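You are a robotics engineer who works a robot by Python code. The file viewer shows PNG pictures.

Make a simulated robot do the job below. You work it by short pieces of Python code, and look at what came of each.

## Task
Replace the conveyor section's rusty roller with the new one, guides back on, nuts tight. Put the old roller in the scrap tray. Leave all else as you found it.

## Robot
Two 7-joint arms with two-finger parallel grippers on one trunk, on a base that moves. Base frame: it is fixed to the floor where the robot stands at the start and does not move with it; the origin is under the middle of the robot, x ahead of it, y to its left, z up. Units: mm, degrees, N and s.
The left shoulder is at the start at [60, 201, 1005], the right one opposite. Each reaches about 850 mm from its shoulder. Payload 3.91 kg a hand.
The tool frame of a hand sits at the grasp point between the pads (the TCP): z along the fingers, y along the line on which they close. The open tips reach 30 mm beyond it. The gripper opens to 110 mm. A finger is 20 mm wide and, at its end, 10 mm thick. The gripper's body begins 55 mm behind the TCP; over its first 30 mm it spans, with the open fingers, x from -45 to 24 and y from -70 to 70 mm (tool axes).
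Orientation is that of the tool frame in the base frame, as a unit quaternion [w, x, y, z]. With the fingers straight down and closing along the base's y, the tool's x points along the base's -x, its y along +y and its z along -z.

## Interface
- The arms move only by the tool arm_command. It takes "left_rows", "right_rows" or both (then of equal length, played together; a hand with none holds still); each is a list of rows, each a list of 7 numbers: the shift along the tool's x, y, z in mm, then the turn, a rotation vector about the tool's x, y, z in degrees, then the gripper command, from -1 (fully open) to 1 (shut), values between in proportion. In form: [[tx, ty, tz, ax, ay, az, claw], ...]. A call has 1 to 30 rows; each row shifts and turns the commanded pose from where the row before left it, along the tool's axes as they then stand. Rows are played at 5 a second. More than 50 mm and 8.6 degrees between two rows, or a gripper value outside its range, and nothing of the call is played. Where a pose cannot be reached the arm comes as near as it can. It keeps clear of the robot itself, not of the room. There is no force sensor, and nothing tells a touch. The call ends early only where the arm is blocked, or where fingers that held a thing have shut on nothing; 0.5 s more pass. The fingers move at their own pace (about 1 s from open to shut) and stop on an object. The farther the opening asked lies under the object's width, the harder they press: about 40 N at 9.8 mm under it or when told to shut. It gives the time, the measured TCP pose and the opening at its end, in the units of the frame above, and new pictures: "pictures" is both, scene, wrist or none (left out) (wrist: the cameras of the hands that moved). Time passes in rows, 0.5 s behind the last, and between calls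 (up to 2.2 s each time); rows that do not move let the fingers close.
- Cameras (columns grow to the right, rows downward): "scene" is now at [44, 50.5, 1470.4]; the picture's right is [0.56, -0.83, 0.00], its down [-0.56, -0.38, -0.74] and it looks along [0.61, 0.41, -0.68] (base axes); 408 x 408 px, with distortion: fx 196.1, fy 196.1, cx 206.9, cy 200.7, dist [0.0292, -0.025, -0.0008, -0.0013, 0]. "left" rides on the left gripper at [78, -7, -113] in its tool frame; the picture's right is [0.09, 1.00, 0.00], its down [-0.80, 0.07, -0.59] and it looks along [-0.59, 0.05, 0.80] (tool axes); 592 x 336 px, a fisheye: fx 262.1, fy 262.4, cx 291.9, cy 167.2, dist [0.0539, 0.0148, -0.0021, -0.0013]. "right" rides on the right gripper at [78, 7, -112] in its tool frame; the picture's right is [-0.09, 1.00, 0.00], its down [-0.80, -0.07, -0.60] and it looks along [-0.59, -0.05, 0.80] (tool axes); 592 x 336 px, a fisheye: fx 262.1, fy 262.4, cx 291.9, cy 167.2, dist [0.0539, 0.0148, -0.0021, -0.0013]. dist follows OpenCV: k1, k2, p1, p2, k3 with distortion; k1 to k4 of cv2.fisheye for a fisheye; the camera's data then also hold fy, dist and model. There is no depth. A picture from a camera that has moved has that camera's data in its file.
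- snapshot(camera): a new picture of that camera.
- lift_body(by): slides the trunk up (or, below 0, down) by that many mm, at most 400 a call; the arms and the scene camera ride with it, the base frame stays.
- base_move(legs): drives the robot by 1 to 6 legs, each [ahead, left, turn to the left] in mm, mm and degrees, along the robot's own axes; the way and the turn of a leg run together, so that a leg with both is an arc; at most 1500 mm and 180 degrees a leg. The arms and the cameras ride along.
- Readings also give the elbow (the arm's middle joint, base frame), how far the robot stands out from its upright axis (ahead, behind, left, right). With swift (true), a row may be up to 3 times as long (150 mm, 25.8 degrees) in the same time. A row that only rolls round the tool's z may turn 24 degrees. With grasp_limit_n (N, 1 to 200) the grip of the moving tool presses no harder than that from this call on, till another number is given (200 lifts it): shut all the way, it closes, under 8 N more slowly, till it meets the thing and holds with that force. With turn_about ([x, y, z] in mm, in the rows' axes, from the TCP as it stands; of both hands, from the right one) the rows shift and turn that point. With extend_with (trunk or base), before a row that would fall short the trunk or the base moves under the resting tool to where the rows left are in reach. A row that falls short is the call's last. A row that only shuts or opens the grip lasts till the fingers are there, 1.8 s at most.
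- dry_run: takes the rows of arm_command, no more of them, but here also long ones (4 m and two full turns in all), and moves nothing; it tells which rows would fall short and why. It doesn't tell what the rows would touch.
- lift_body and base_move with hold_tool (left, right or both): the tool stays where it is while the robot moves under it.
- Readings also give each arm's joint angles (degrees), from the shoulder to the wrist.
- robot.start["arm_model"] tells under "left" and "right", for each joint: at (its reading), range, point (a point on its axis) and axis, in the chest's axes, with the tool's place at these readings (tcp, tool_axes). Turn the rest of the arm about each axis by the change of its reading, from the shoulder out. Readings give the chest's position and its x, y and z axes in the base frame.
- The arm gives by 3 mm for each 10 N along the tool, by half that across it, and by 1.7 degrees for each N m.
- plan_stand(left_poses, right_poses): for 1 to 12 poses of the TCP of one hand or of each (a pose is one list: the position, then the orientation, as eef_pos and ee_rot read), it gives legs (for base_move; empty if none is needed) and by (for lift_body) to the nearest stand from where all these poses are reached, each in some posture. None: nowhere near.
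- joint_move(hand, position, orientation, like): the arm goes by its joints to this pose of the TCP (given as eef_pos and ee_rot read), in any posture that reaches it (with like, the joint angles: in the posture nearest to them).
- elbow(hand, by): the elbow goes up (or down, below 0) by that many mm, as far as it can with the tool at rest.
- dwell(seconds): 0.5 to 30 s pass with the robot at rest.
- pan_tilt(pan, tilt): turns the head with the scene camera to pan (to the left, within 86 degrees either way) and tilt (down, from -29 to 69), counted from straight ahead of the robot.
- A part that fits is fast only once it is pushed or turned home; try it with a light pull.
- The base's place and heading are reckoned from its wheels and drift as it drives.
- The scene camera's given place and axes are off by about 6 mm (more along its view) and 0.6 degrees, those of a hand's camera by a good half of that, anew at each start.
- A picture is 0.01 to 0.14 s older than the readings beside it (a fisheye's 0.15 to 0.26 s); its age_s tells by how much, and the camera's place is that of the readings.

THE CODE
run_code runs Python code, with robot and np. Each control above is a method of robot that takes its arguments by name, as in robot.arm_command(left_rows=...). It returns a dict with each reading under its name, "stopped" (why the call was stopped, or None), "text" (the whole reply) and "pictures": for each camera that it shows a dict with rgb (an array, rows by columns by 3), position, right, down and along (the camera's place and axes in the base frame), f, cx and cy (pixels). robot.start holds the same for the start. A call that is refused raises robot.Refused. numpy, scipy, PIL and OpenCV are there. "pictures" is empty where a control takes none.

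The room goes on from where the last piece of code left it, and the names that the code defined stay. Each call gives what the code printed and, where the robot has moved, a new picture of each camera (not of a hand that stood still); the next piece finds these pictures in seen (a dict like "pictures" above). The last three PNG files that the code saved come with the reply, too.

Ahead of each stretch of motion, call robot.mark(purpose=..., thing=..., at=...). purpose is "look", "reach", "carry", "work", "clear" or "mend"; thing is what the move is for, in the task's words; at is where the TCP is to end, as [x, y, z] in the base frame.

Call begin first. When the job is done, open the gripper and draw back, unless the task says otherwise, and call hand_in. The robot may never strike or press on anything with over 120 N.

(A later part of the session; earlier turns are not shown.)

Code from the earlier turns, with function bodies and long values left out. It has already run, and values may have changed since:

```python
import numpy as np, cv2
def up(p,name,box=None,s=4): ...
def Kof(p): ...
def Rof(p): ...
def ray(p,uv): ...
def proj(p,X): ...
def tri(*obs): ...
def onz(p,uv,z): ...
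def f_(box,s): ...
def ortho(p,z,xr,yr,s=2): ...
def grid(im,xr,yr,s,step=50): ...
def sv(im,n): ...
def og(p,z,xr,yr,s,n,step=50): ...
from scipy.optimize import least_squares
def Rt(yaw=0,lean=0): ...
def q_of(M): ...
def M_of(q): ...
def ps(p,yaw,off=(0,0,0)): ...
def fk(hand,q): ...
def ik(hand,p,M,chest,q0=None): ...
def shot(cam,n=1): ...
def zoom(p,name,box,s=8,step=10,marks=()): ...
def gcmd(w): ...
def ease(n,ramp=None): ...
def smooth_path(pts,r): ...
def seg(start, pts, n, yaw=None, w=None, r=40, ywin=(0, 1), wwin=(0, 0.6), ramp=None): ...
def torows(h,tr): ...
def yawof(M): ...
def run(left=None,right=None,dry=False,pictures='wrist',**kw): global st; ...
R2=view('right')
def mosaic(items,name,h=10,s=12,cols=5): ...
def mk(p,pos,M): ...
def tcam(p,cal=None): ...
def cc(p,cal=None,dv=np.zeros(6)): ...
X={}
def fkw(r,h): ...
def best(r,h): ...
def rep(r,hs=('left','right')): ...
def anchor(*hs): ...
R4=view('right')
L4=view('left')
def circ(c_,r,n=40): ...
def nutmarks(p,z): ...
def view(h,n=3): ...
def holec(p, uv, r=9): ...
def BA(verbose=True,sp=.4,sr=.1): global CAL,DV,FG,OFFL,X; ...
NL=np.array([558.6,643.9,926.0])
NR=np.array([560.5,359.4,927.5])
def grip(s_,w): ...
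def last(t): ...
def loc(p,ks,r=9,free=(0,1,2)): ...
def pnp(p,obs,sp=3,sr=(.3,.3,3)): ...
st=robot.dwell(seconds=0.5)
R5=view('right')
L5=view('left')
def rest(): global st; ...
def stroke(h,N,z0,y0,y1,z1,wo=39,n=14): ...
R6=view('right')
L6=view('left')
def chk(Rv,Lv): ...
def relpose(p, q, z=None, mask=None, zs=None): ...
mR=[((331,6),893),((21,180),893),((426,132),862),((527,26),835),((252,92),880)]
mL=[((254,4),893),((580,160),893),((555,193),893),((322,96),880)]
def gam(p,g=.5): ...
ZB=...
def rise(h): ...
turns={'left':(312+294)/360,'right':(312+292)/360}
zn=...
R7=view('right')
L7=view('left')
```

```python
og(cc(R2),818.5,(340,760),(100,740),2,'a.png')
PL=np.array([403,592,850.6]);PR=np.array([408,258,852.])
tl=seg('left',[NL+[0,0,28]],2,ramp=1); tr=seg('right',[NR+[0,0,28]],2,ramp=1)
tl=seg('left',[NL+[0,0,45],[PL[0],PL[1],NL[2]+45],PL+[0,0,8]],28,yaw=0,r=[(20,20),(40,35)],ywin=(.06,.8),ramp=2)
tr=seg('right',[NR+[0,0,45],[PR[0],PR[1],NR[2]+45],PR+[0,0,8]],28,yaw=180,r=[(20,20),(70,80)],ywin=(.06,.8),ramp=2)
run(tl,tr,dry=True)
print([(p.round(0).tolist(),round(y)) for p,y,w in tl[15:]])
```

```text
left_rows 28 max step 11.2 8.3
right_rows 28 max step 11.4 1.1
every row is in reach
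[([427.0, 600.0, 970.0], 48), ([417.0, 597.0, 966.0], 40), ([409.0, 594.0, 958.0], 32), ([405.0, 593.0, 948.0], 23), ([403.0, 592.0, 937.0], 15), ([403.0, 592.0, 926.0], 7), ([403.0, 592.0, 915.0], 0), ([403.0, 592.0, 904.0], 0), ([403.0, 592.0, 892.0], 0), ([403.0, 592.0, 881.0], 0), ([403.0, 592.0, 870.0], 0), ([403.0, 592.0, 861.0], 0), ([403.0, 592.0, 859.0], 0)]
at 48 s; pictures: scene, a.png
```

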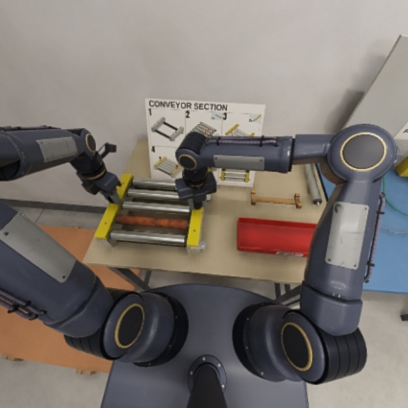

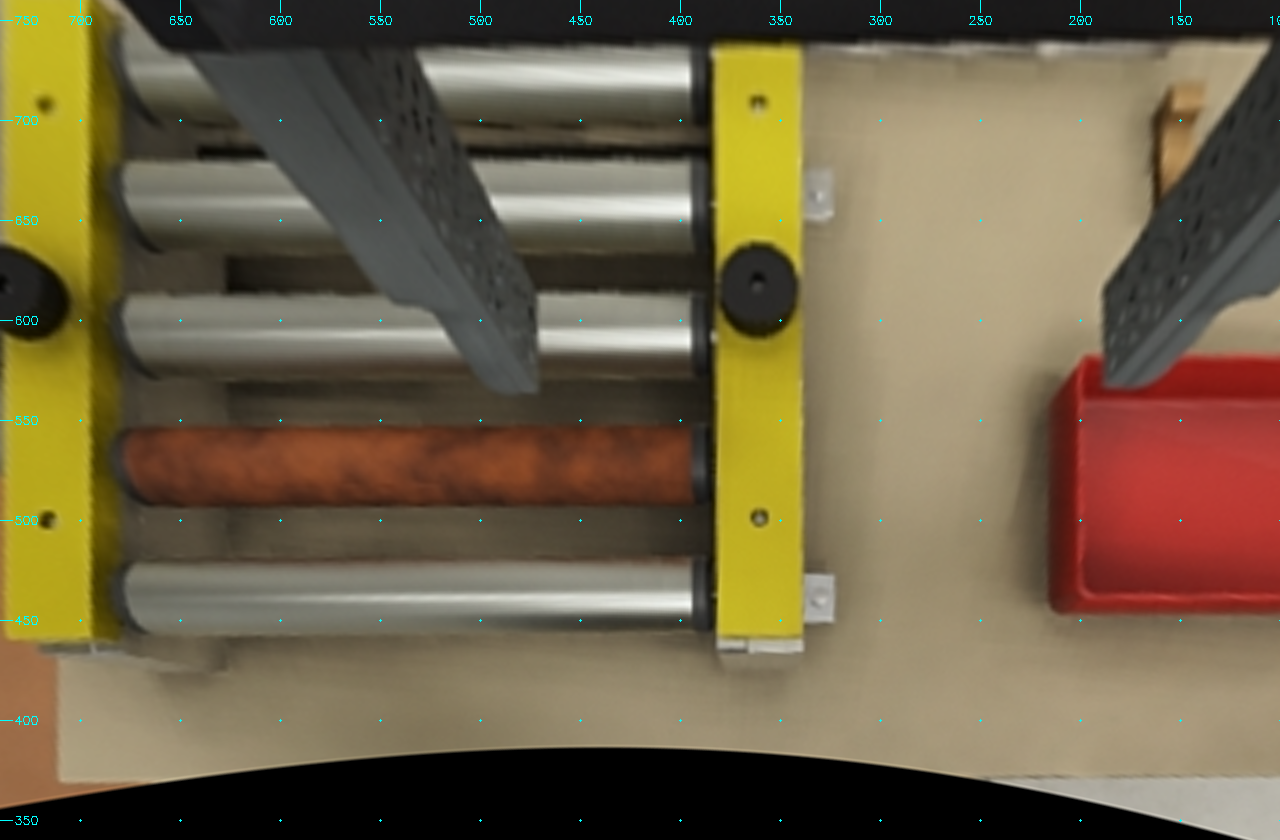

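```python
PL=np.array([402,590,850.6]);PR=np.array([408,258,852.])
tl=seg('left',[NL+[0,0,45],[PL[0],PL[1],NL[2]+45],PL],29,yaw=0,r=[(20,20),(40,35)],ywin=(.06,.77),ramp=2.5)
tr=seg('right',[NR+[0,0,45],[PR[0],PR[1],NR[2]+45],PR],29,yaw=180,r=[(20,20),(70,80)],ywin=(.06,.8),ramp=2.5)
print(max(abs(np.diff([e[1] for e in tl]))))
robot.mark(purpose='carry',thing='nuts',at=list(PR))
run(tl+tl[-1:],tr+tr[-1:])
R8=view('right');L8=view('left')
a=zoom(R8,'a.png',(190,60,390,210),5,marks=nutmarks(R8,16.4)); b=zoom(L8,'b.png',(190,60,390,210),5,marks=nutmarks(L8,16.9))
```

```text
8.471883935190107
t 53.9 stopped None chest [159.9, 286.3, 1004.9]
  left [401.3 590.6 854.3] err [-0.7  0.6  3.7] rd [-0.5  0.7  3.8] yaw 0.0 roterr [ 0.03  0.17 -0.05] w 29.2 q [-9.5, 3.3, -32.6, 141.2, -32.5, 32.3, 3.7]
  right [407.9 259.6 854. ] err [-0.1  1.6  2. ] rd [1.2 1.5 2.6] yaw 180.0 roterr [-0.09 -0.42 -0.14] w 28.9 q [-6.9, 39.5, 43.6, 133.1, -56.5, 50.3, -82.5]
at 54 s; pictures: scene, right, left, a.png, b.png
```

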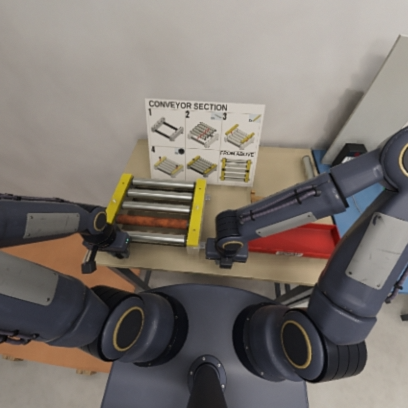

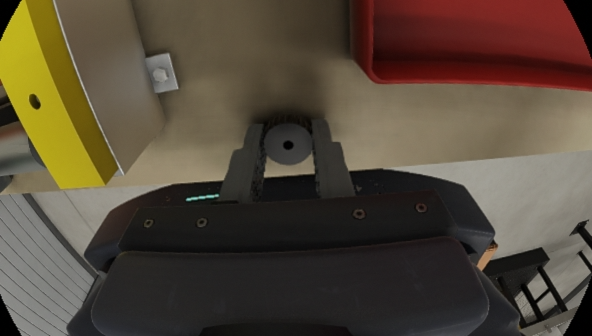

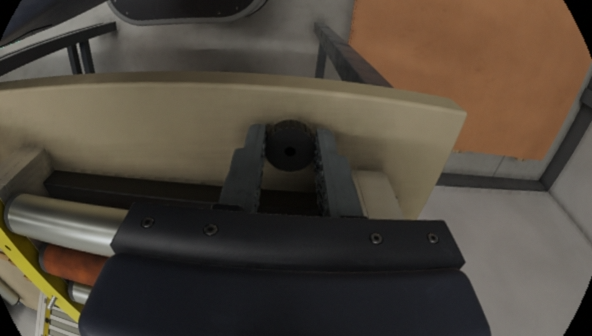

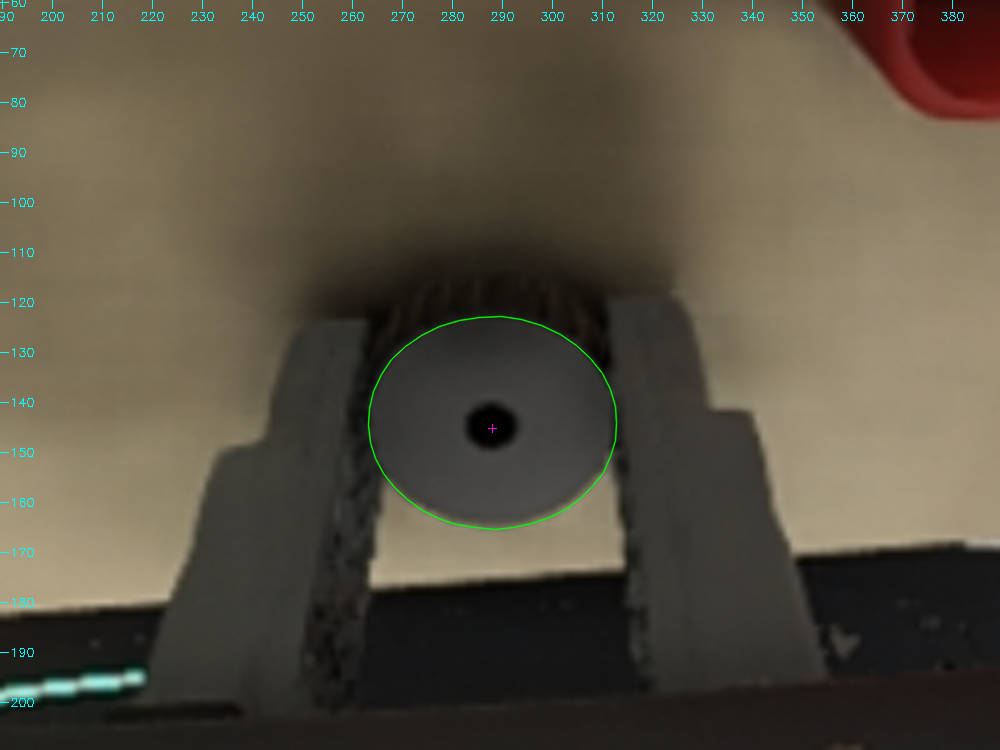

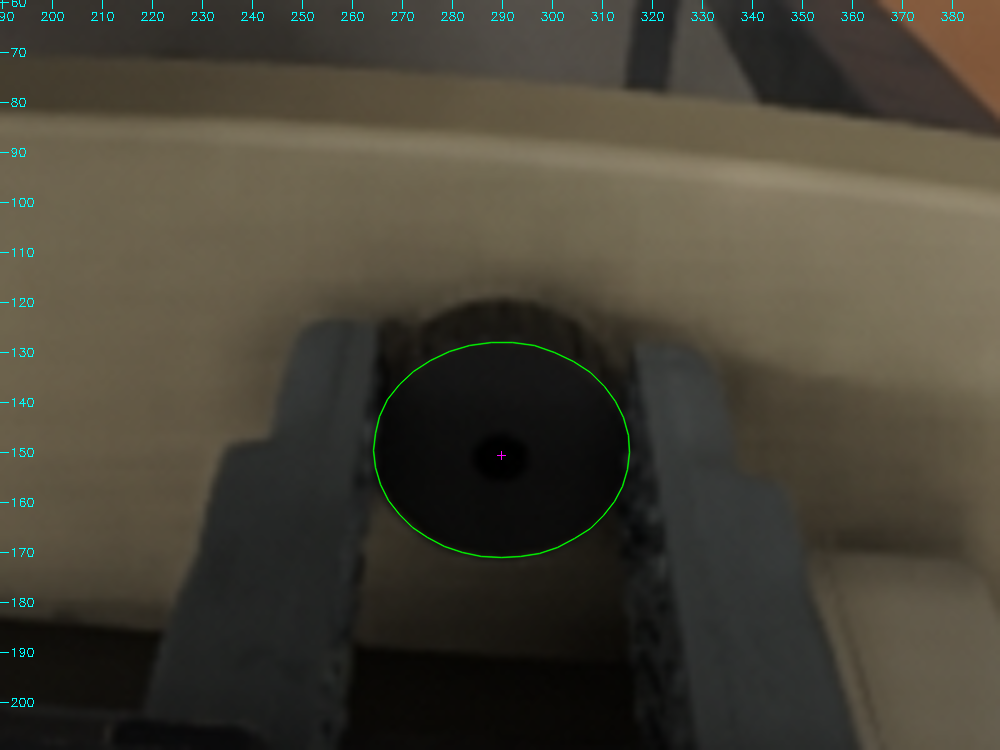

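```python
S8=shot('scene',6)
up(S8,'a.png',(140,92,272,192),9)
a=zoom(R7,'b.png',(0,0,380,215),4)
b=zoom(R8,'c.png',(0,0,200,215),5)
```

```text
at 54 s; pictures: a.png, b.png, c.png
```

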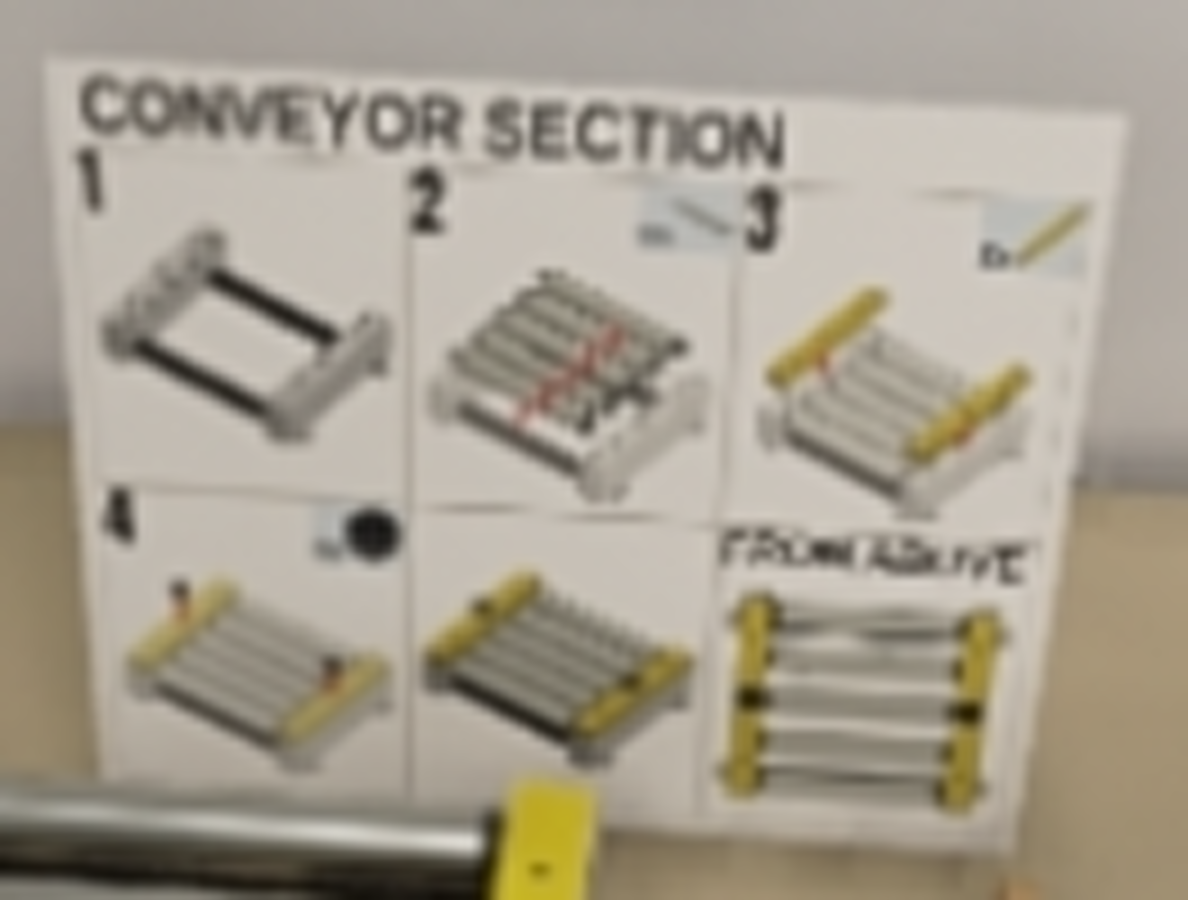

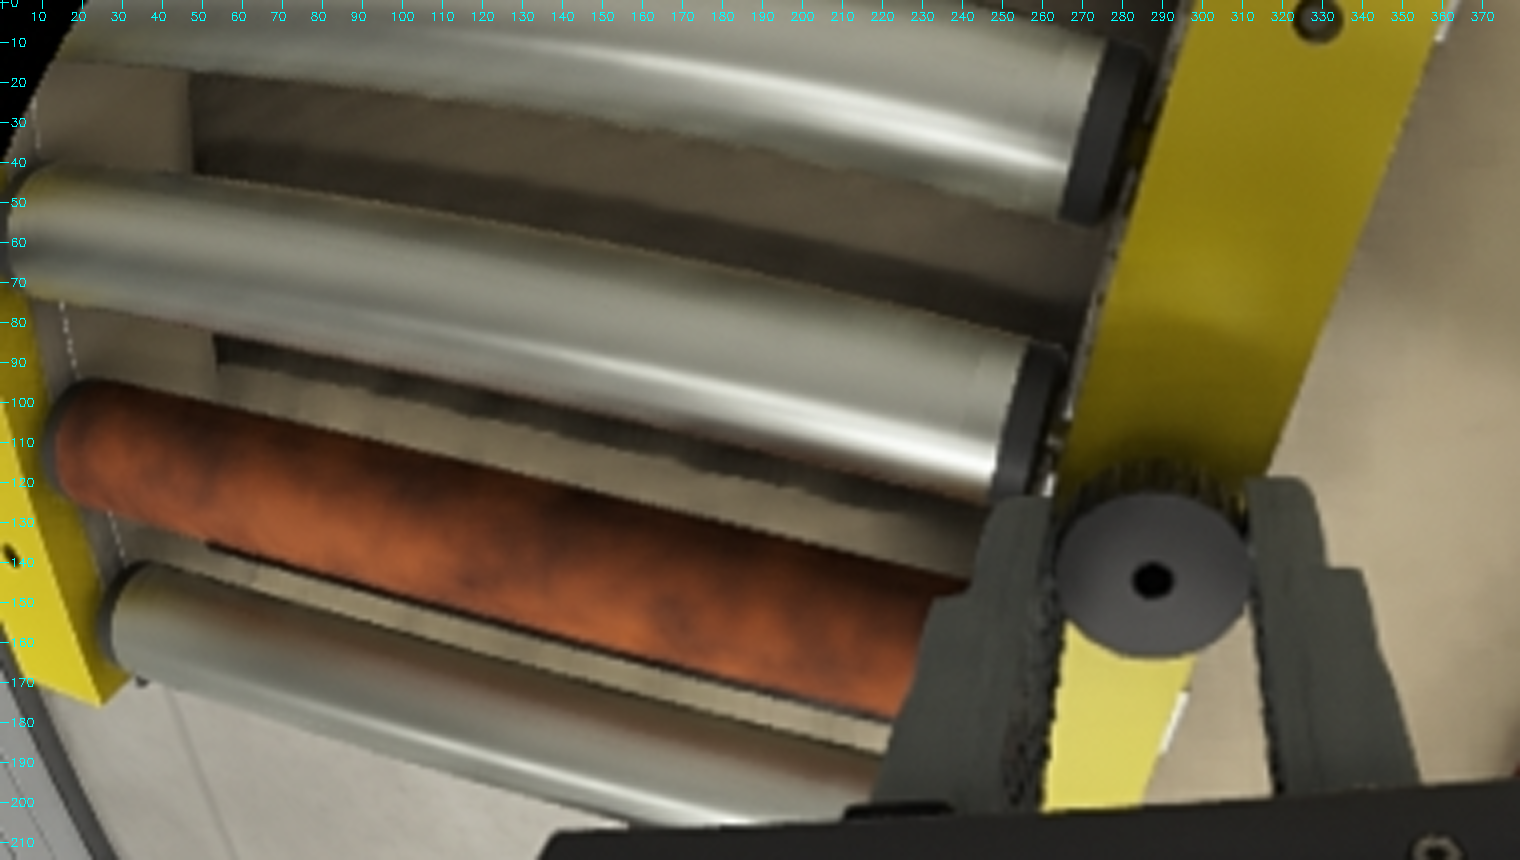

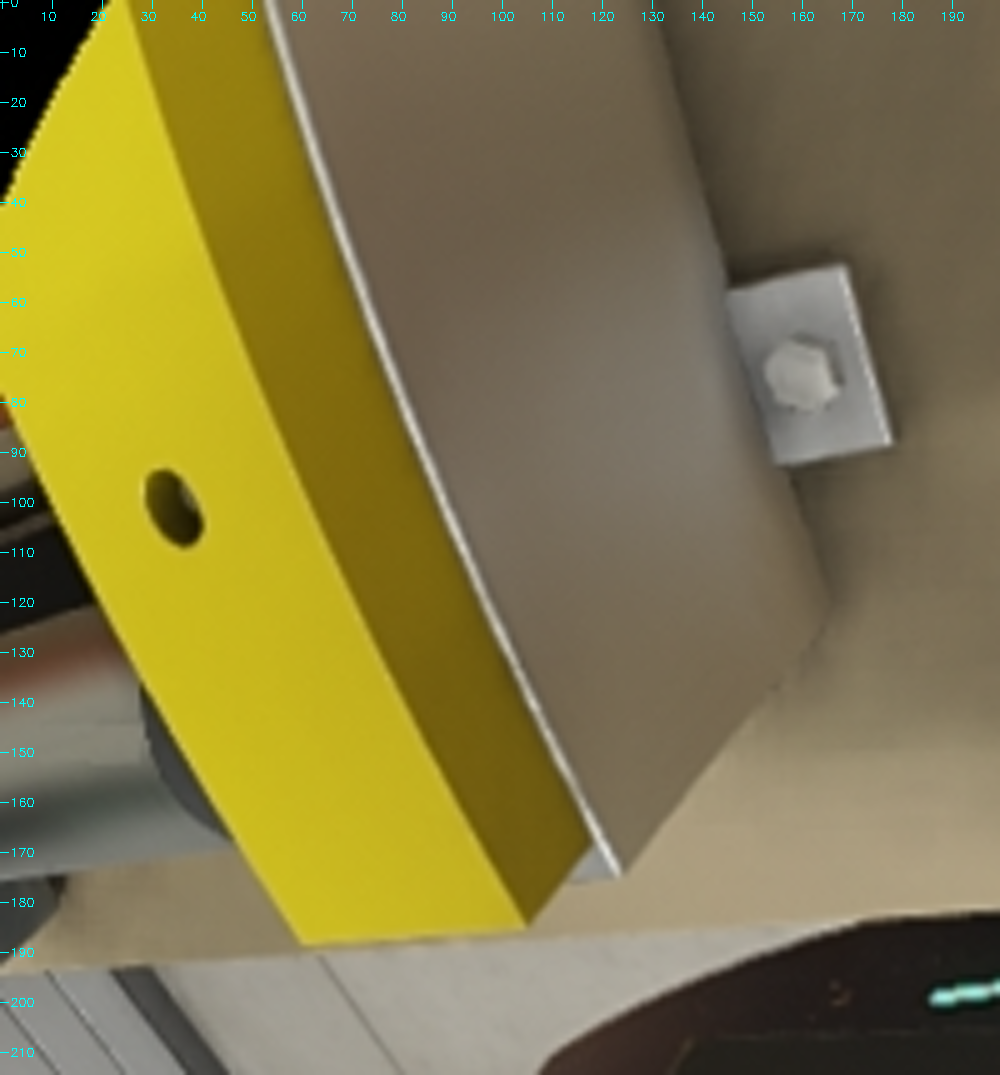

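```python
def ony(p,uv,y):
    o,d=ray(p,uv); return (o+d*(y-o[1])/d[1]).round(1)
d8=pnp(R8,{'pinRf':b(174,508),'gRfi':b(301,945)},sp=2,sr=(.15,.15,.2))
c8=cc(R8,None,d8)
print('guide outer top',onz(c8,b(528,926),893.3),onz(c8,b(128,0),893.3))
yo=onz(c8,b(528,926),893.3)[1]
print('guide outer bottom',ony(c8,b(592,846),yo),ony(c8,b(262,0),yo),'frame',ony(c8,b(622,876),yo),ony(c8,b(831,610),yo))
def cylres(par,obs):
    x,z,r,sl=par; A=np.array([x,500,z]); u=np.array([sl,1,0.]); u/=np.linalg.norm(u); out=[]
    for p,uv in obs:
        o,d=ray(p,uv); n=np.cross(d,u); out.append(abs(n@(A-o))/np.linalg.norm(n)-r)
    return np.r_[out,(sl+.005)*100]
def fromortho(px,py): return proj(cc(R2),(760-py/2,740-px/2,818.5))
c7=cc(R7)
rusty=[(c7,a(*q)) for q in ((200,394),(500,466),(900,563),(200,545),(500,624),(850,708))]+[(cc(R2),fromortho(*q)) for q in ((300,428),(600,428),(300,505),(600,505))]
mid=[(c7,a(*q)) for q in ((300,186),(700,261),(1000,334),(150,318),(700,429),(950,492))]+[(cc(R2),fromortho(*q)) for q in ((300,294),(600,294),(300,378),(600,377))]
for ob,x in ((rusty,505),(mid,560)):
    s_=least_squares(cylres,[x,870,15,0],args=(ob,)); print(s_.x.round(3),s_.fun.round(1))
sS8=zoom(S8,'b.png',(270,125,370,225),10)
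```

```text
pose diff [ 2.28  0.82  1.99 -0.03 -0.12  0.17] res [-0.5  0.1  0.6 -0.2]
guide outer top [431.7 341.5 893.3] [515.3 342.2 893.3]
guide outer bottom [431.6 341.5 880.6] [513.4 341.5 880.5] frame [426.4 341.5 878.7] [427.1 341.5 819.9]
[ 5.04591e+02  8.74728e+02  1.60770e+01 -2.00000e-03] [ 1.1  0.4  0.2  1.2  0.6 -0.2 -0.8 -1.  -0.9 -0.6  0.3]
[ 5.59968e+02  8.74851e+02  1.54210e+01 -3.00000e-03] [ 0.5 -0.  -0.6  0.6 -0.6 -0.   0.2 -0.1  0.1  0.   0.2]
at 54 s; pictures: b.png
```

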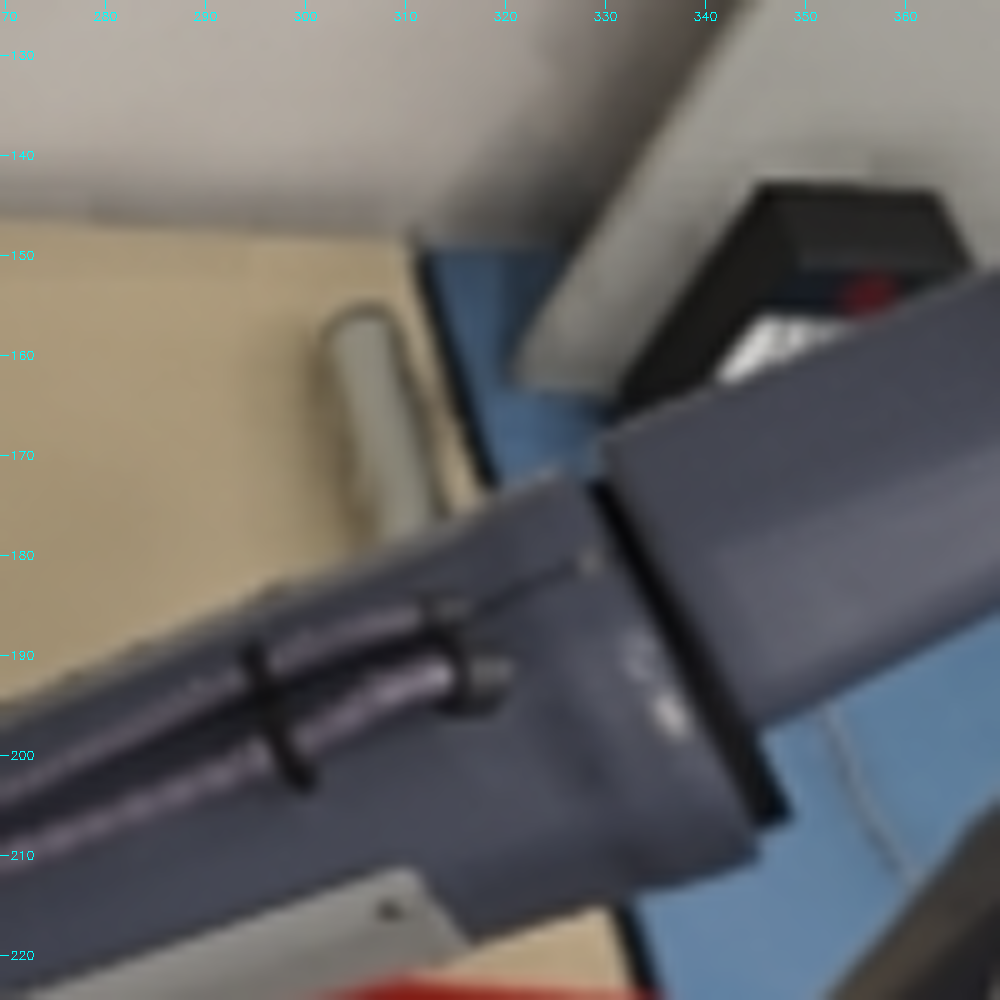

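```python
GR=np.array([587.7,359.4,912.8]); GL=np.array([531.0,643.7,911.6]); CY=0.2
robot.mark(purpose='clear',thing='nuts',at=list(PR+[0,0,3]))
run([(PL+[0,0,2],0,48)],[(PR+[0,0,2],180,48)],pictures=None)
R9=view('right');L9=view('left')
robot.mark(purpose='reach',thing='guides',at=list(GR))
tl=seg('left',[[PL[0],PL[1],960],[GL[0],GL[1],960],GL],13,yaw=CY,r=[(30,40),(40,28)])
tr=seg('right',[[PR[0],PR[1],965],[GR[0],GR[1],965],GR],13,yaw=180+CY,r=[(70,60),(35,32)])
run(tl+tl[-1:],tr+tr[-1:])
R10=view('right');L10=view('left')
def marks(p,ks): return [proj(cc(p),X[k]+OFFL*(p['hand']=='left')) for k in ks]
a=zoom(R10,'a.png',(200,0,380,210),5,marks=marks(R10,['pinRb','nutR'])); b=zoom(L10,'b.png',(200,0,380,210),5,marks=marks(L10,['pinLf','nutL']))
mosaic([('R9',gam(R9,.7),(288,145)),('L9',gam(L9,.7),(289.6,150.6))],'c.png',cols=2,h=50,s=4)
```

```text
t 55.0 stopped None chest [160.0, 286.7, 1004.6]
  left [400.2 590.1 854.9] err [-1.8  0.1  2.3] rd [-1.5  0.3  2.3] yaw 0.0 roterr [ 0.01  0.18 -0.12] w 47.4 q [-9.7, 2.8, -32.5, 141.4, -32.7, 32.7, 3.9]
  right [406.7 259.7 853.5] err [-1.3  1.7 -0.5] rd [-0.4  2.1  0.6] yaw 180.0 roterr [-0.23  0.21 -0.1 ] w 48.0 q [-6.7, 39.7, 43.7, 133.0, -56.0, 50.5, -83.0]
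t 57.9 stopped None chest [161.3, 287.1, 1003.9]
  left [529.2 644.1 911.7] err [-1.8  0.4  0.1] rd [-1.   0.3  0. ] yaw 0.2 roterr [-0.07  0.22 -0.29] w 47.4 q [-7.7, 13.3, -30.1, 111.8, -15.7, 50.4, -12.5]
  right [589.3 359.8 911.8] err [ 1.6  0.4 -1. ] rd [ 1.8  0.5 -0.9] yaw 180.2 roterr [-0.08  0.05 -0.27] w 48.0 q [-11.6, 55.3, 43.0, 87.2, -51.0, 73.9, -108.1]
at 58 s; pictures: scene, right, left, a.png, b.png, c.png
```

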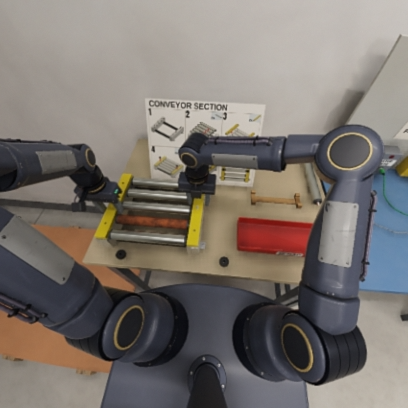

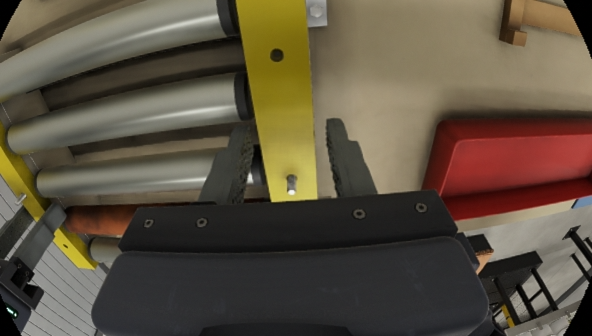

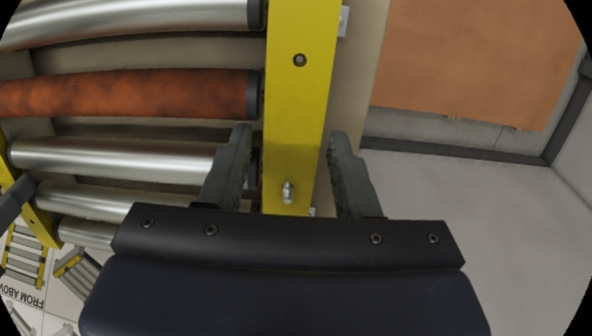

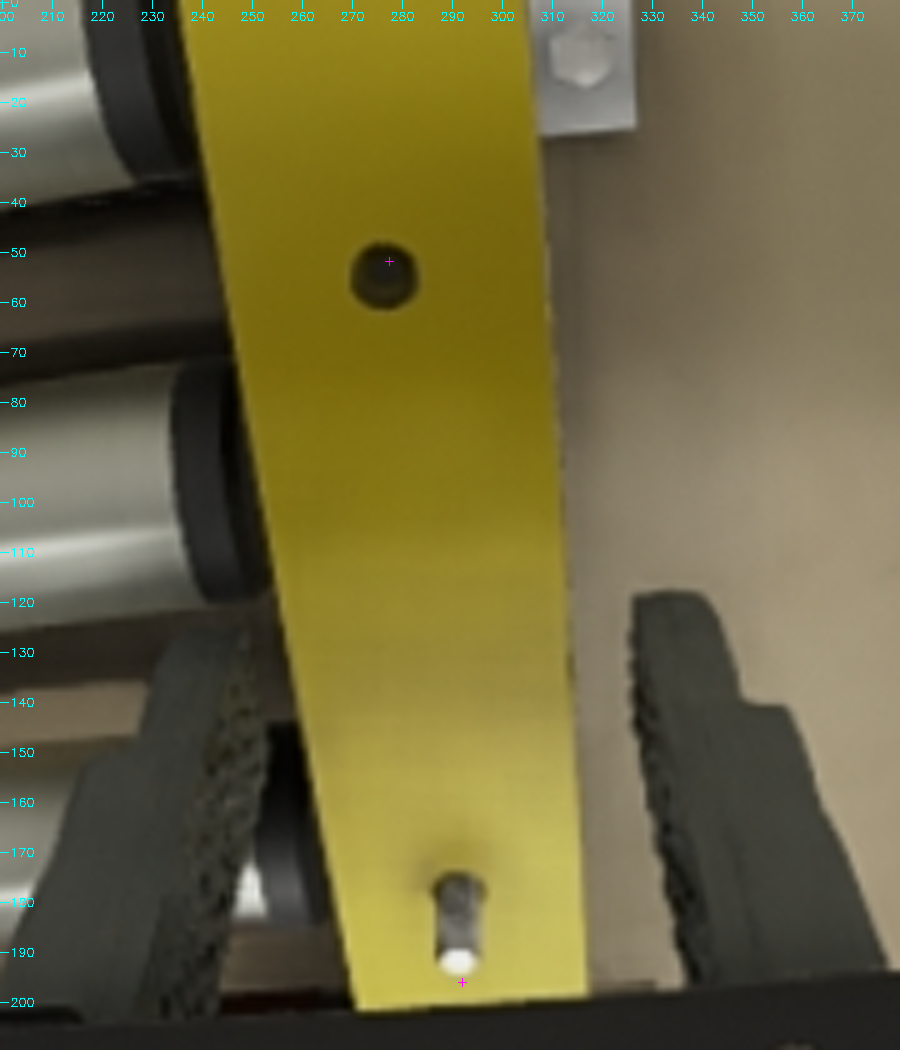

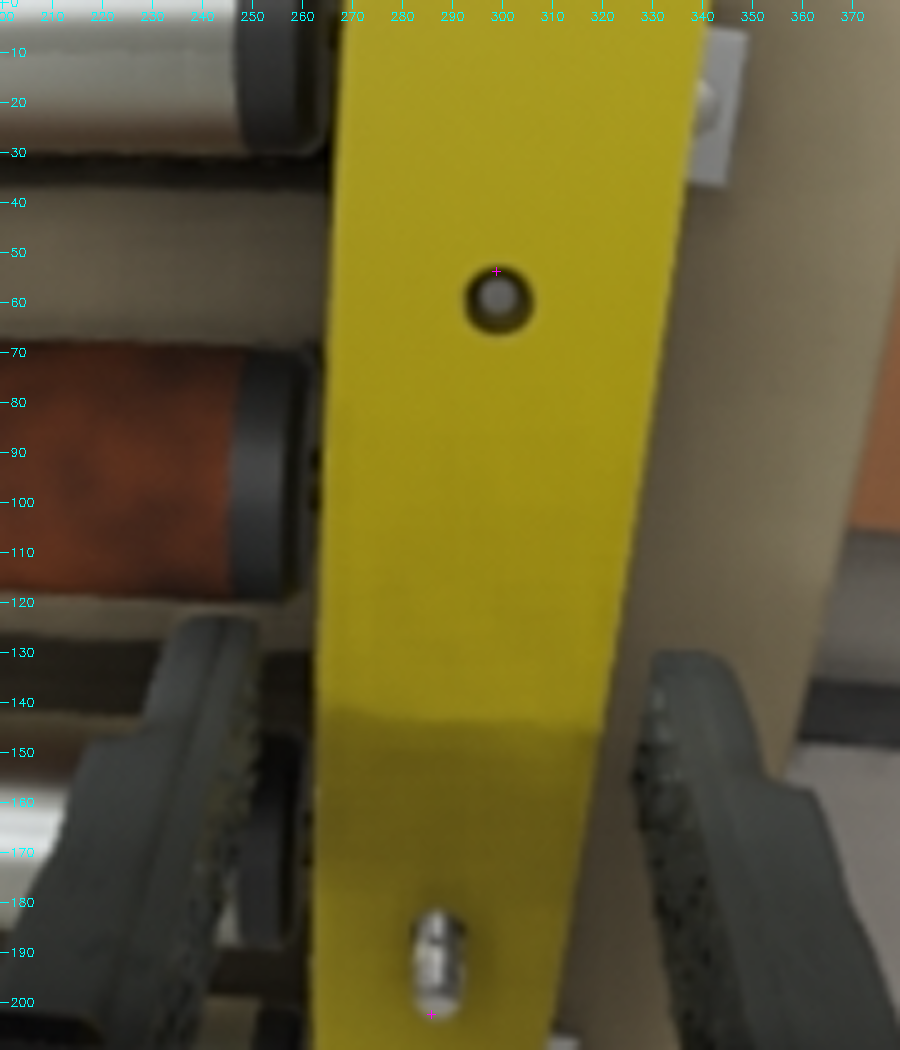

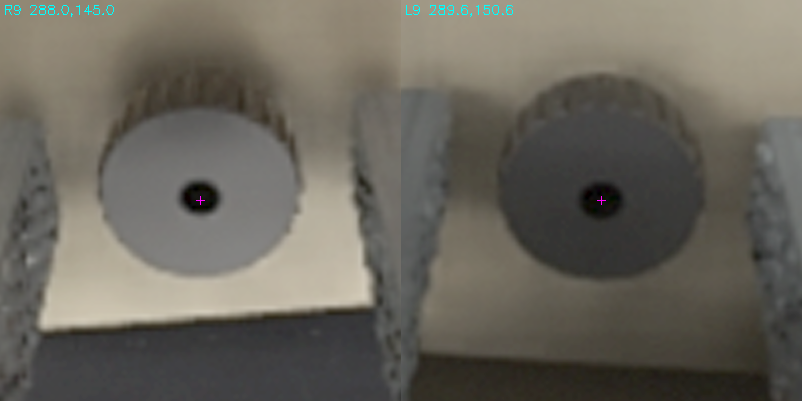

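```python
def yedges(p,rows,u0=288):
    im=p['rgb'].astype(float); y=((im[...,0]+im[...,1])/2-im[...,2])/((im[...,0]+im[...,1])/2+8); lum=im@[.3,.59,.11]; out=[]
    for v in rows:
        ln=y[v-1:v+2].mean(0); ll=lum[v-1:v+2].mean(0); m=np.where(ln[u0-70:u0+70]>.55)[0]+u0-70; e=[]
        for u in (m.min(),m.max()):
            g=np.abs(np.diff(ll[u-3:u+4])); gy=np.abs(np.diff(ln[u-3:u+4]))*60; g=(g+gy)**2; e.append((g*(np.arange(u-3,u+3)+.5)).sum()/g.sum())
        out.append(((e[0],v),(e[1],v)))
    return out
def guidepose(p,z,rows=(10,20,30,40,75,85,95,105,115)):
    E=np.array([[onz(tcam(p),uv,z) for uv in e] for e in yedges(p,rows)])
    f0=np.polyfit(E[:,0,0],E[:,0,1],1);f1=np.polyfit(E[:,1,0],E[:,1,1],1)
    print('width@40 %.2f centre y@0 %.2f angle %.2f %.2f'%(np.polyval(f1-f0,40),(f0[1]+f1[1])/2,np.degrees(f0[0]),np.degrees(f1[0])))
rows=list(range(10,45,5))+list(range(75,165,5))
guidepose(R10,19.5,rows);guidepose(L10,19.5,rows)
print('pin in tool R',onz(tcam(R10),holec(R10,(276,55),11),19.5),'stud hole',onz(tcam(R10),a(459,889),19.5))
print('pin in tool L',onz(tcam(L10),holec(L10,(299,59),11),19.5),'stud hole',onz(tcam(L10),b(438,927),19.5))
aR10,bL10=a,b
```

```text
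width@40 30.74 centre y@0 -7.40 angle -0.32 14.34
width@40 33.85 centre y@0 0.59 angle -0.39 -0.49
pin in tool R [53.6 -0.9 19.5] stud hole [-27.4  -0.4  19.5]
pin in tool L [52.7  0.2 19.5] stud hole [-28.6   0.6  19.5]
at 58 s; pictures: none, as the robot has not moved
```

```python
guidepose(R10,19.5,list(range(10,45,5))+list(range(70,104,4)))
print([onz(tcam(R10),a(*q),19.5) for q in ((184,10),(527,10),(355,1000),(587,990))])
GR=np.array([587.7,359.9,912.8]); GL=np.array([531.0,644.3,911.6])
robot.mark(purpose='reach',thing='guides',at=list(GR))
run([(GL,0.55,42),(GL,0.55,0),(GL,0.55,0)],[(GR,180.5,42),(GR,180.5,0),(GR,180.5,0)])
R11=view('right');L11=view('left')
guidepose(R11,19.5,list(range(10,45,5))+list(range(70,104,4)));guidepose(L11,19.5,list(range(10,45,5))+list(range(75,118,4)))
a=zoom(R11,'a.png',(200,0,380,210),5); b=zoom(L11,'b.png',(200,0,380,210),5)
```

```text
width@40 33.78 centre y@0 -0.85 angle -0.27 -0.22
[array([ 83.1, -17.5,  19.5]), array([79.3, 15.7, 19.5]), array([-46.5, -17.2,  19.5]), array([-47.5,  16.3,  19.5])]
t 59.2 stopped None chest [161.4, 287.1, 1003.9]
  left [529.3 644.1 912.1] err [-1.7 -0.2  0.5] rd [-1.2 -0.2  0.4] yaw 0.6 roterr [-0.05  0.16 -0.16] w 33.2 q [-7.7, 13.2, -30.1, 111.8, -15.6, 50.4, -12.2]
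  right [589.4 360.5 912.3] err [ 1.7  0.6 -0.5] rd [ 1.9  0.3 -0.6] yaw 180.5 roterr [-0.09  0.13 -0.07] w 33.4 q [-11.7, 55.4, 43.1, 87.0, -51.0, 74.1, -108.6]
width@40 34.13 centre y@0 -0.35 angle 0.19 0.19
width@40 34.23 centre y@0 -0.17 angle 0.27 0.04
at 59 s; pictures: scene, right, left, a.png, b.png
```

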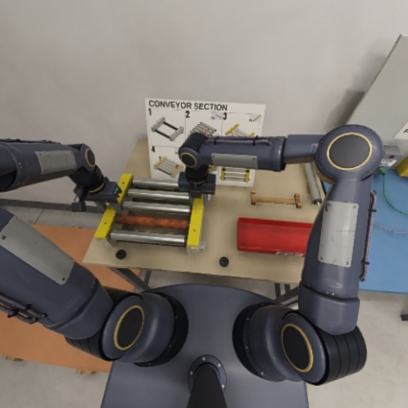

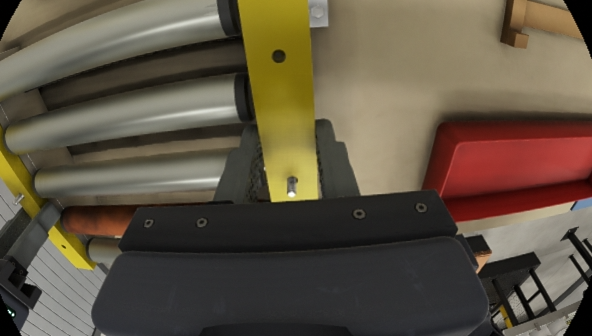

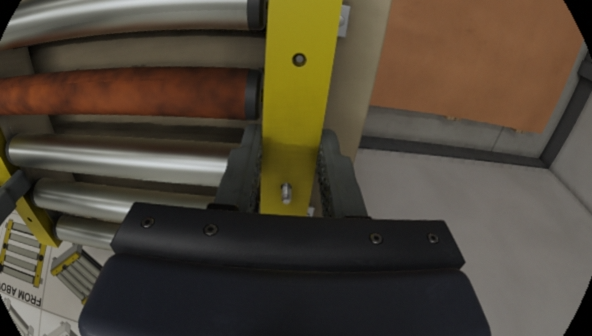

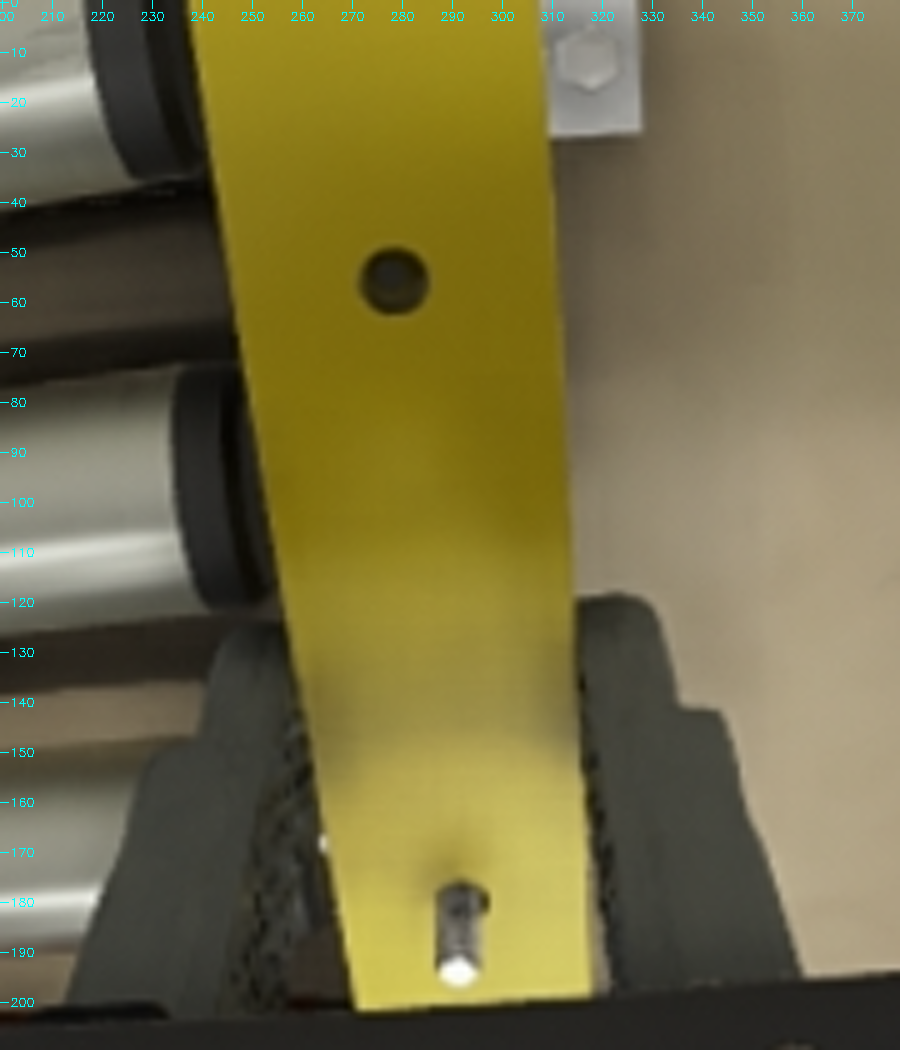

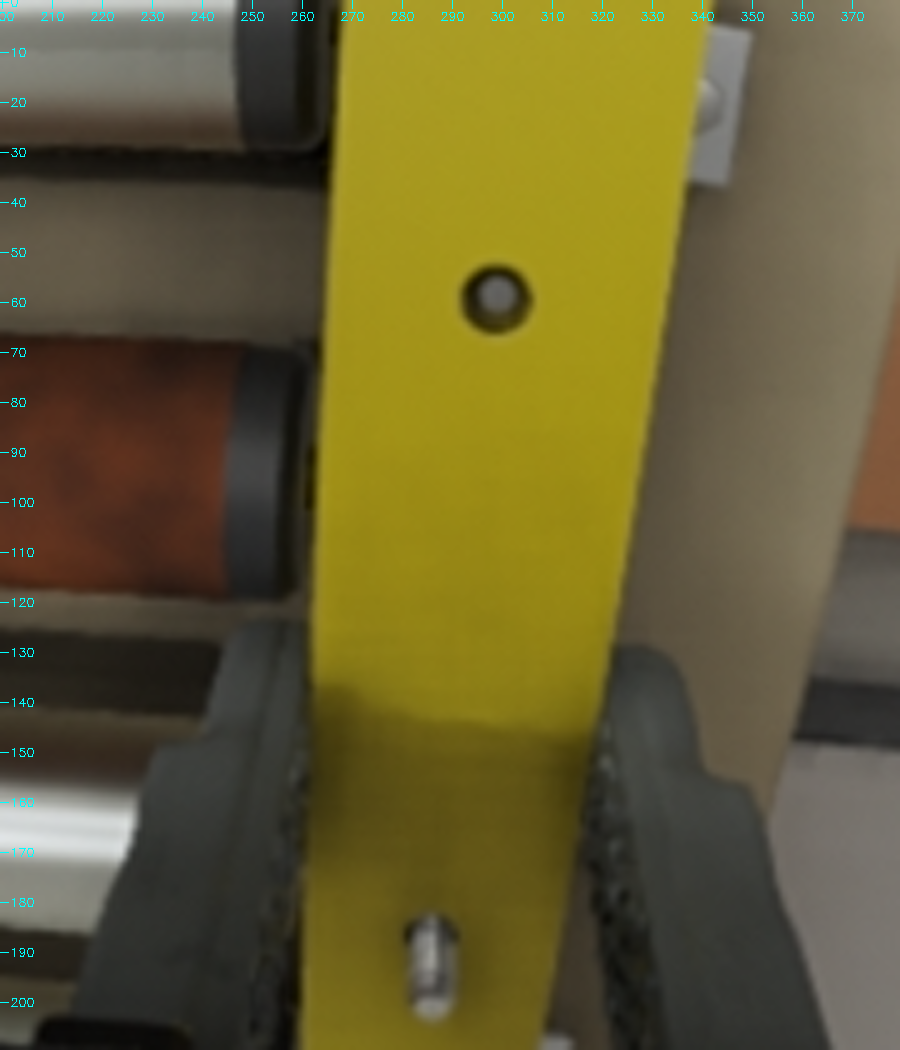

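```python
robot.mark(purpose='carry',thing='guides',at=list(GR+[0,0,38]))
tl=seg('left',[GL+[0,0,38]],7);tr=seg('right',[GR+[0,0,38]],7)
run(tl+tl[-1:],tr+tr[-1:])
R12=view('right');L12=view('left')
guidepose(R12,19.5,list(range(10,45,5))+list(range(70,104,4)));guidepose(L12,19.5,list(range(10,45,5))+list(range(75,118,4)))
print(holec(R11,(278,55),11),holec(R12,(278,55),11),holec(L11,(299,59),11),holec(L12,(299,59),11))
a=zoom(R12,'a.png',(180,0,400,210),5); b=zoom(L12,'b.png',(180,0,400,210),5)
```

```text
t 61.0 stopped None chest [161.3, 287.1, 1003.5]
  left [529.7 644.2 949.7] err [-1.3 -0.1  0.1] rd [-0.4 -0.8 -0.1] yaw 0.6 roterr [-0.16 -0.09 -0.11] w 33.2 q [-10.1, 8.8, -29.4, 108.9, -17.2, 57.9, -10.3]
  right [588.1 360.2 950.6] err [ 0.4  0.3 -0.2] rd [ 1.   0.1 -0.8] yaw 180.5 roterr [-0.09  0.12 -0.2 ] w 33.4 q [-12.1, 52.8, 45.9, 84.4, -48.8, 79.3, -109.7]
width@40 34.00 centre y@0 -0.37 angle 0.02 0.38
width@40 37.11 centre y@0 -3.19 angle 4.74 0.09
(np.float64(278.36026436095096), np.float64(55.88264517245421)) (np.float64(278.18225213002944), np.float64(55.679716946271526)) (np.float64(298.61430862286045), np.float64(59.31294449926838)) (np.float64(298.64519952929777), np.float64(59.190491641574084))
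at 61 s; pictures: scene, right, left, a.png, b.png
```

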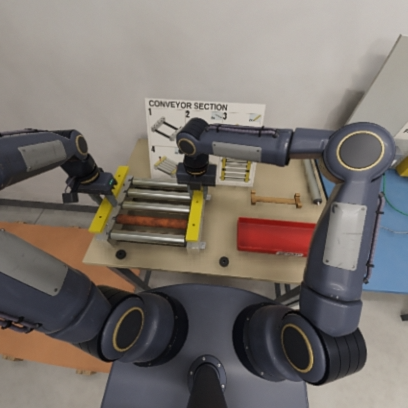

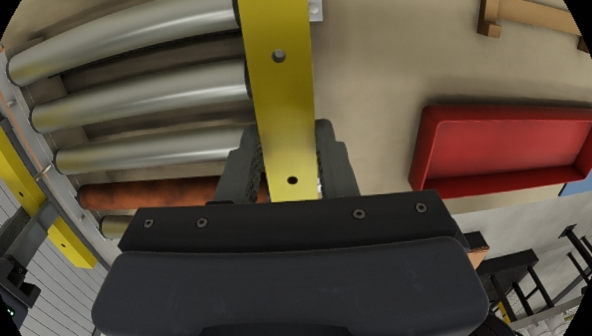

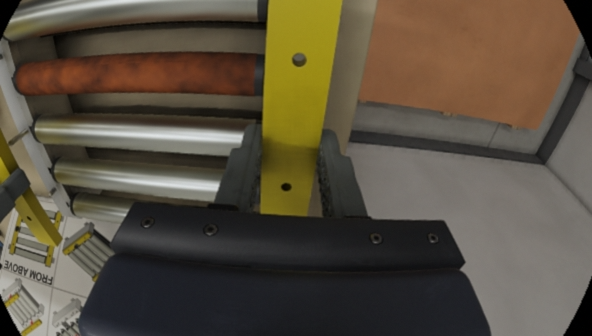

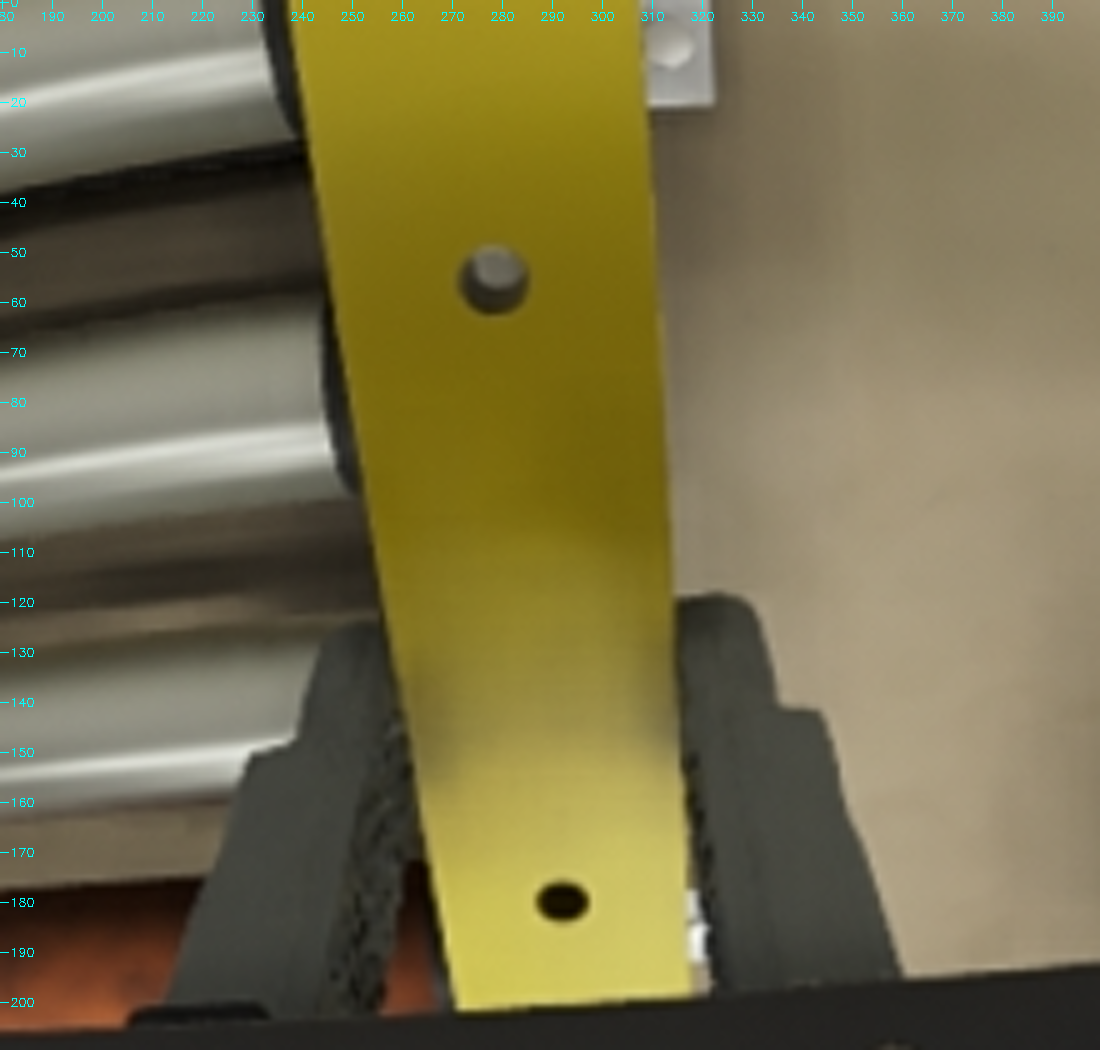

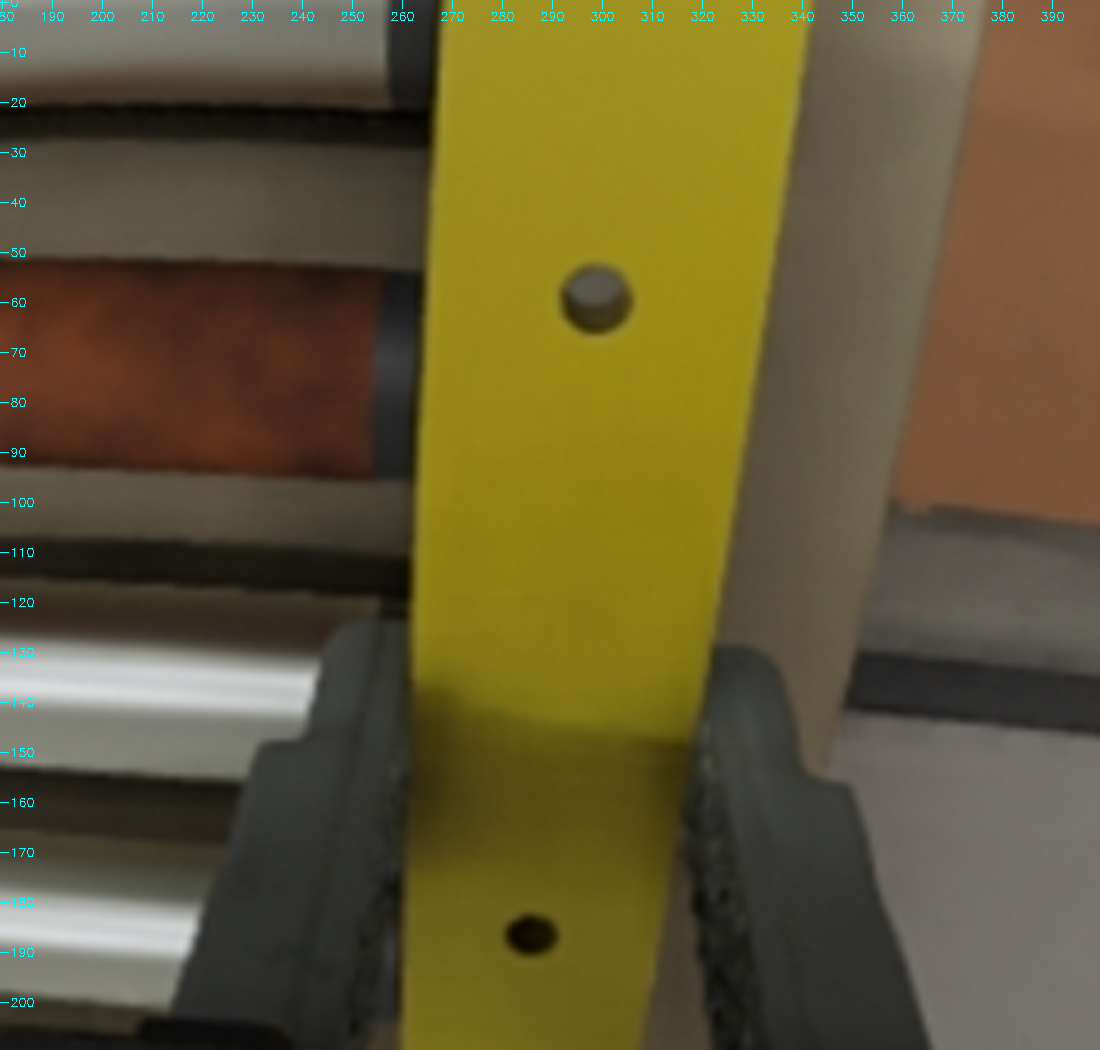

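```python
TR=np.array([596,277,851.8]); HL=GL+[0,66,42]
robot.mark(purpose='carry',thing='guides',at=list(TR))
tl=seg('left',[HL],6); tl+=tl[-1:]*5
tr=seg('right',[[TR[0],TR[1],GR[2]+42],TR],11,r=[(40,40)])
run(tl+tl[-1:],tr+tr[-1:])
R13=view('right');L13=view('left')
print(holec(R13,(278,55),11),holec(L13,(299,59),11))
b=zoom(L13,'b.png',(90,0,280,215),5)
```

```text
t 63.6 stopped None chest [161.3, 287.0, 1004.3]
  left [529.6 709.9 954.8] err [-1.4 -0.4  1.2] rd [-1.3 -1.1  1.3] yaw 0.6 roterr [ 0.18  0.02 -0.19] w 33.2 q [-2.1, 11.0, -32.1, 101.6, -13.7, 59.7, -23.2]
  right [596.1 277.5 852.1] err [0.1 0.5 0.3] rd [-0.2  1.   0.9] yaw 180.5 roterr [-0.05  0.18 -0.09] w 33.4 q [1.2, 53.6, 41.1, 98.8, -57.0, 64.8, -111.4]
(np.float64(278.15919970334414), np.float64(55.53614088906868)) (np.float64(298.7456948178116), np.float64(59.0007519097176))
at 64 s; pictures: scene, right, left, b.png
```

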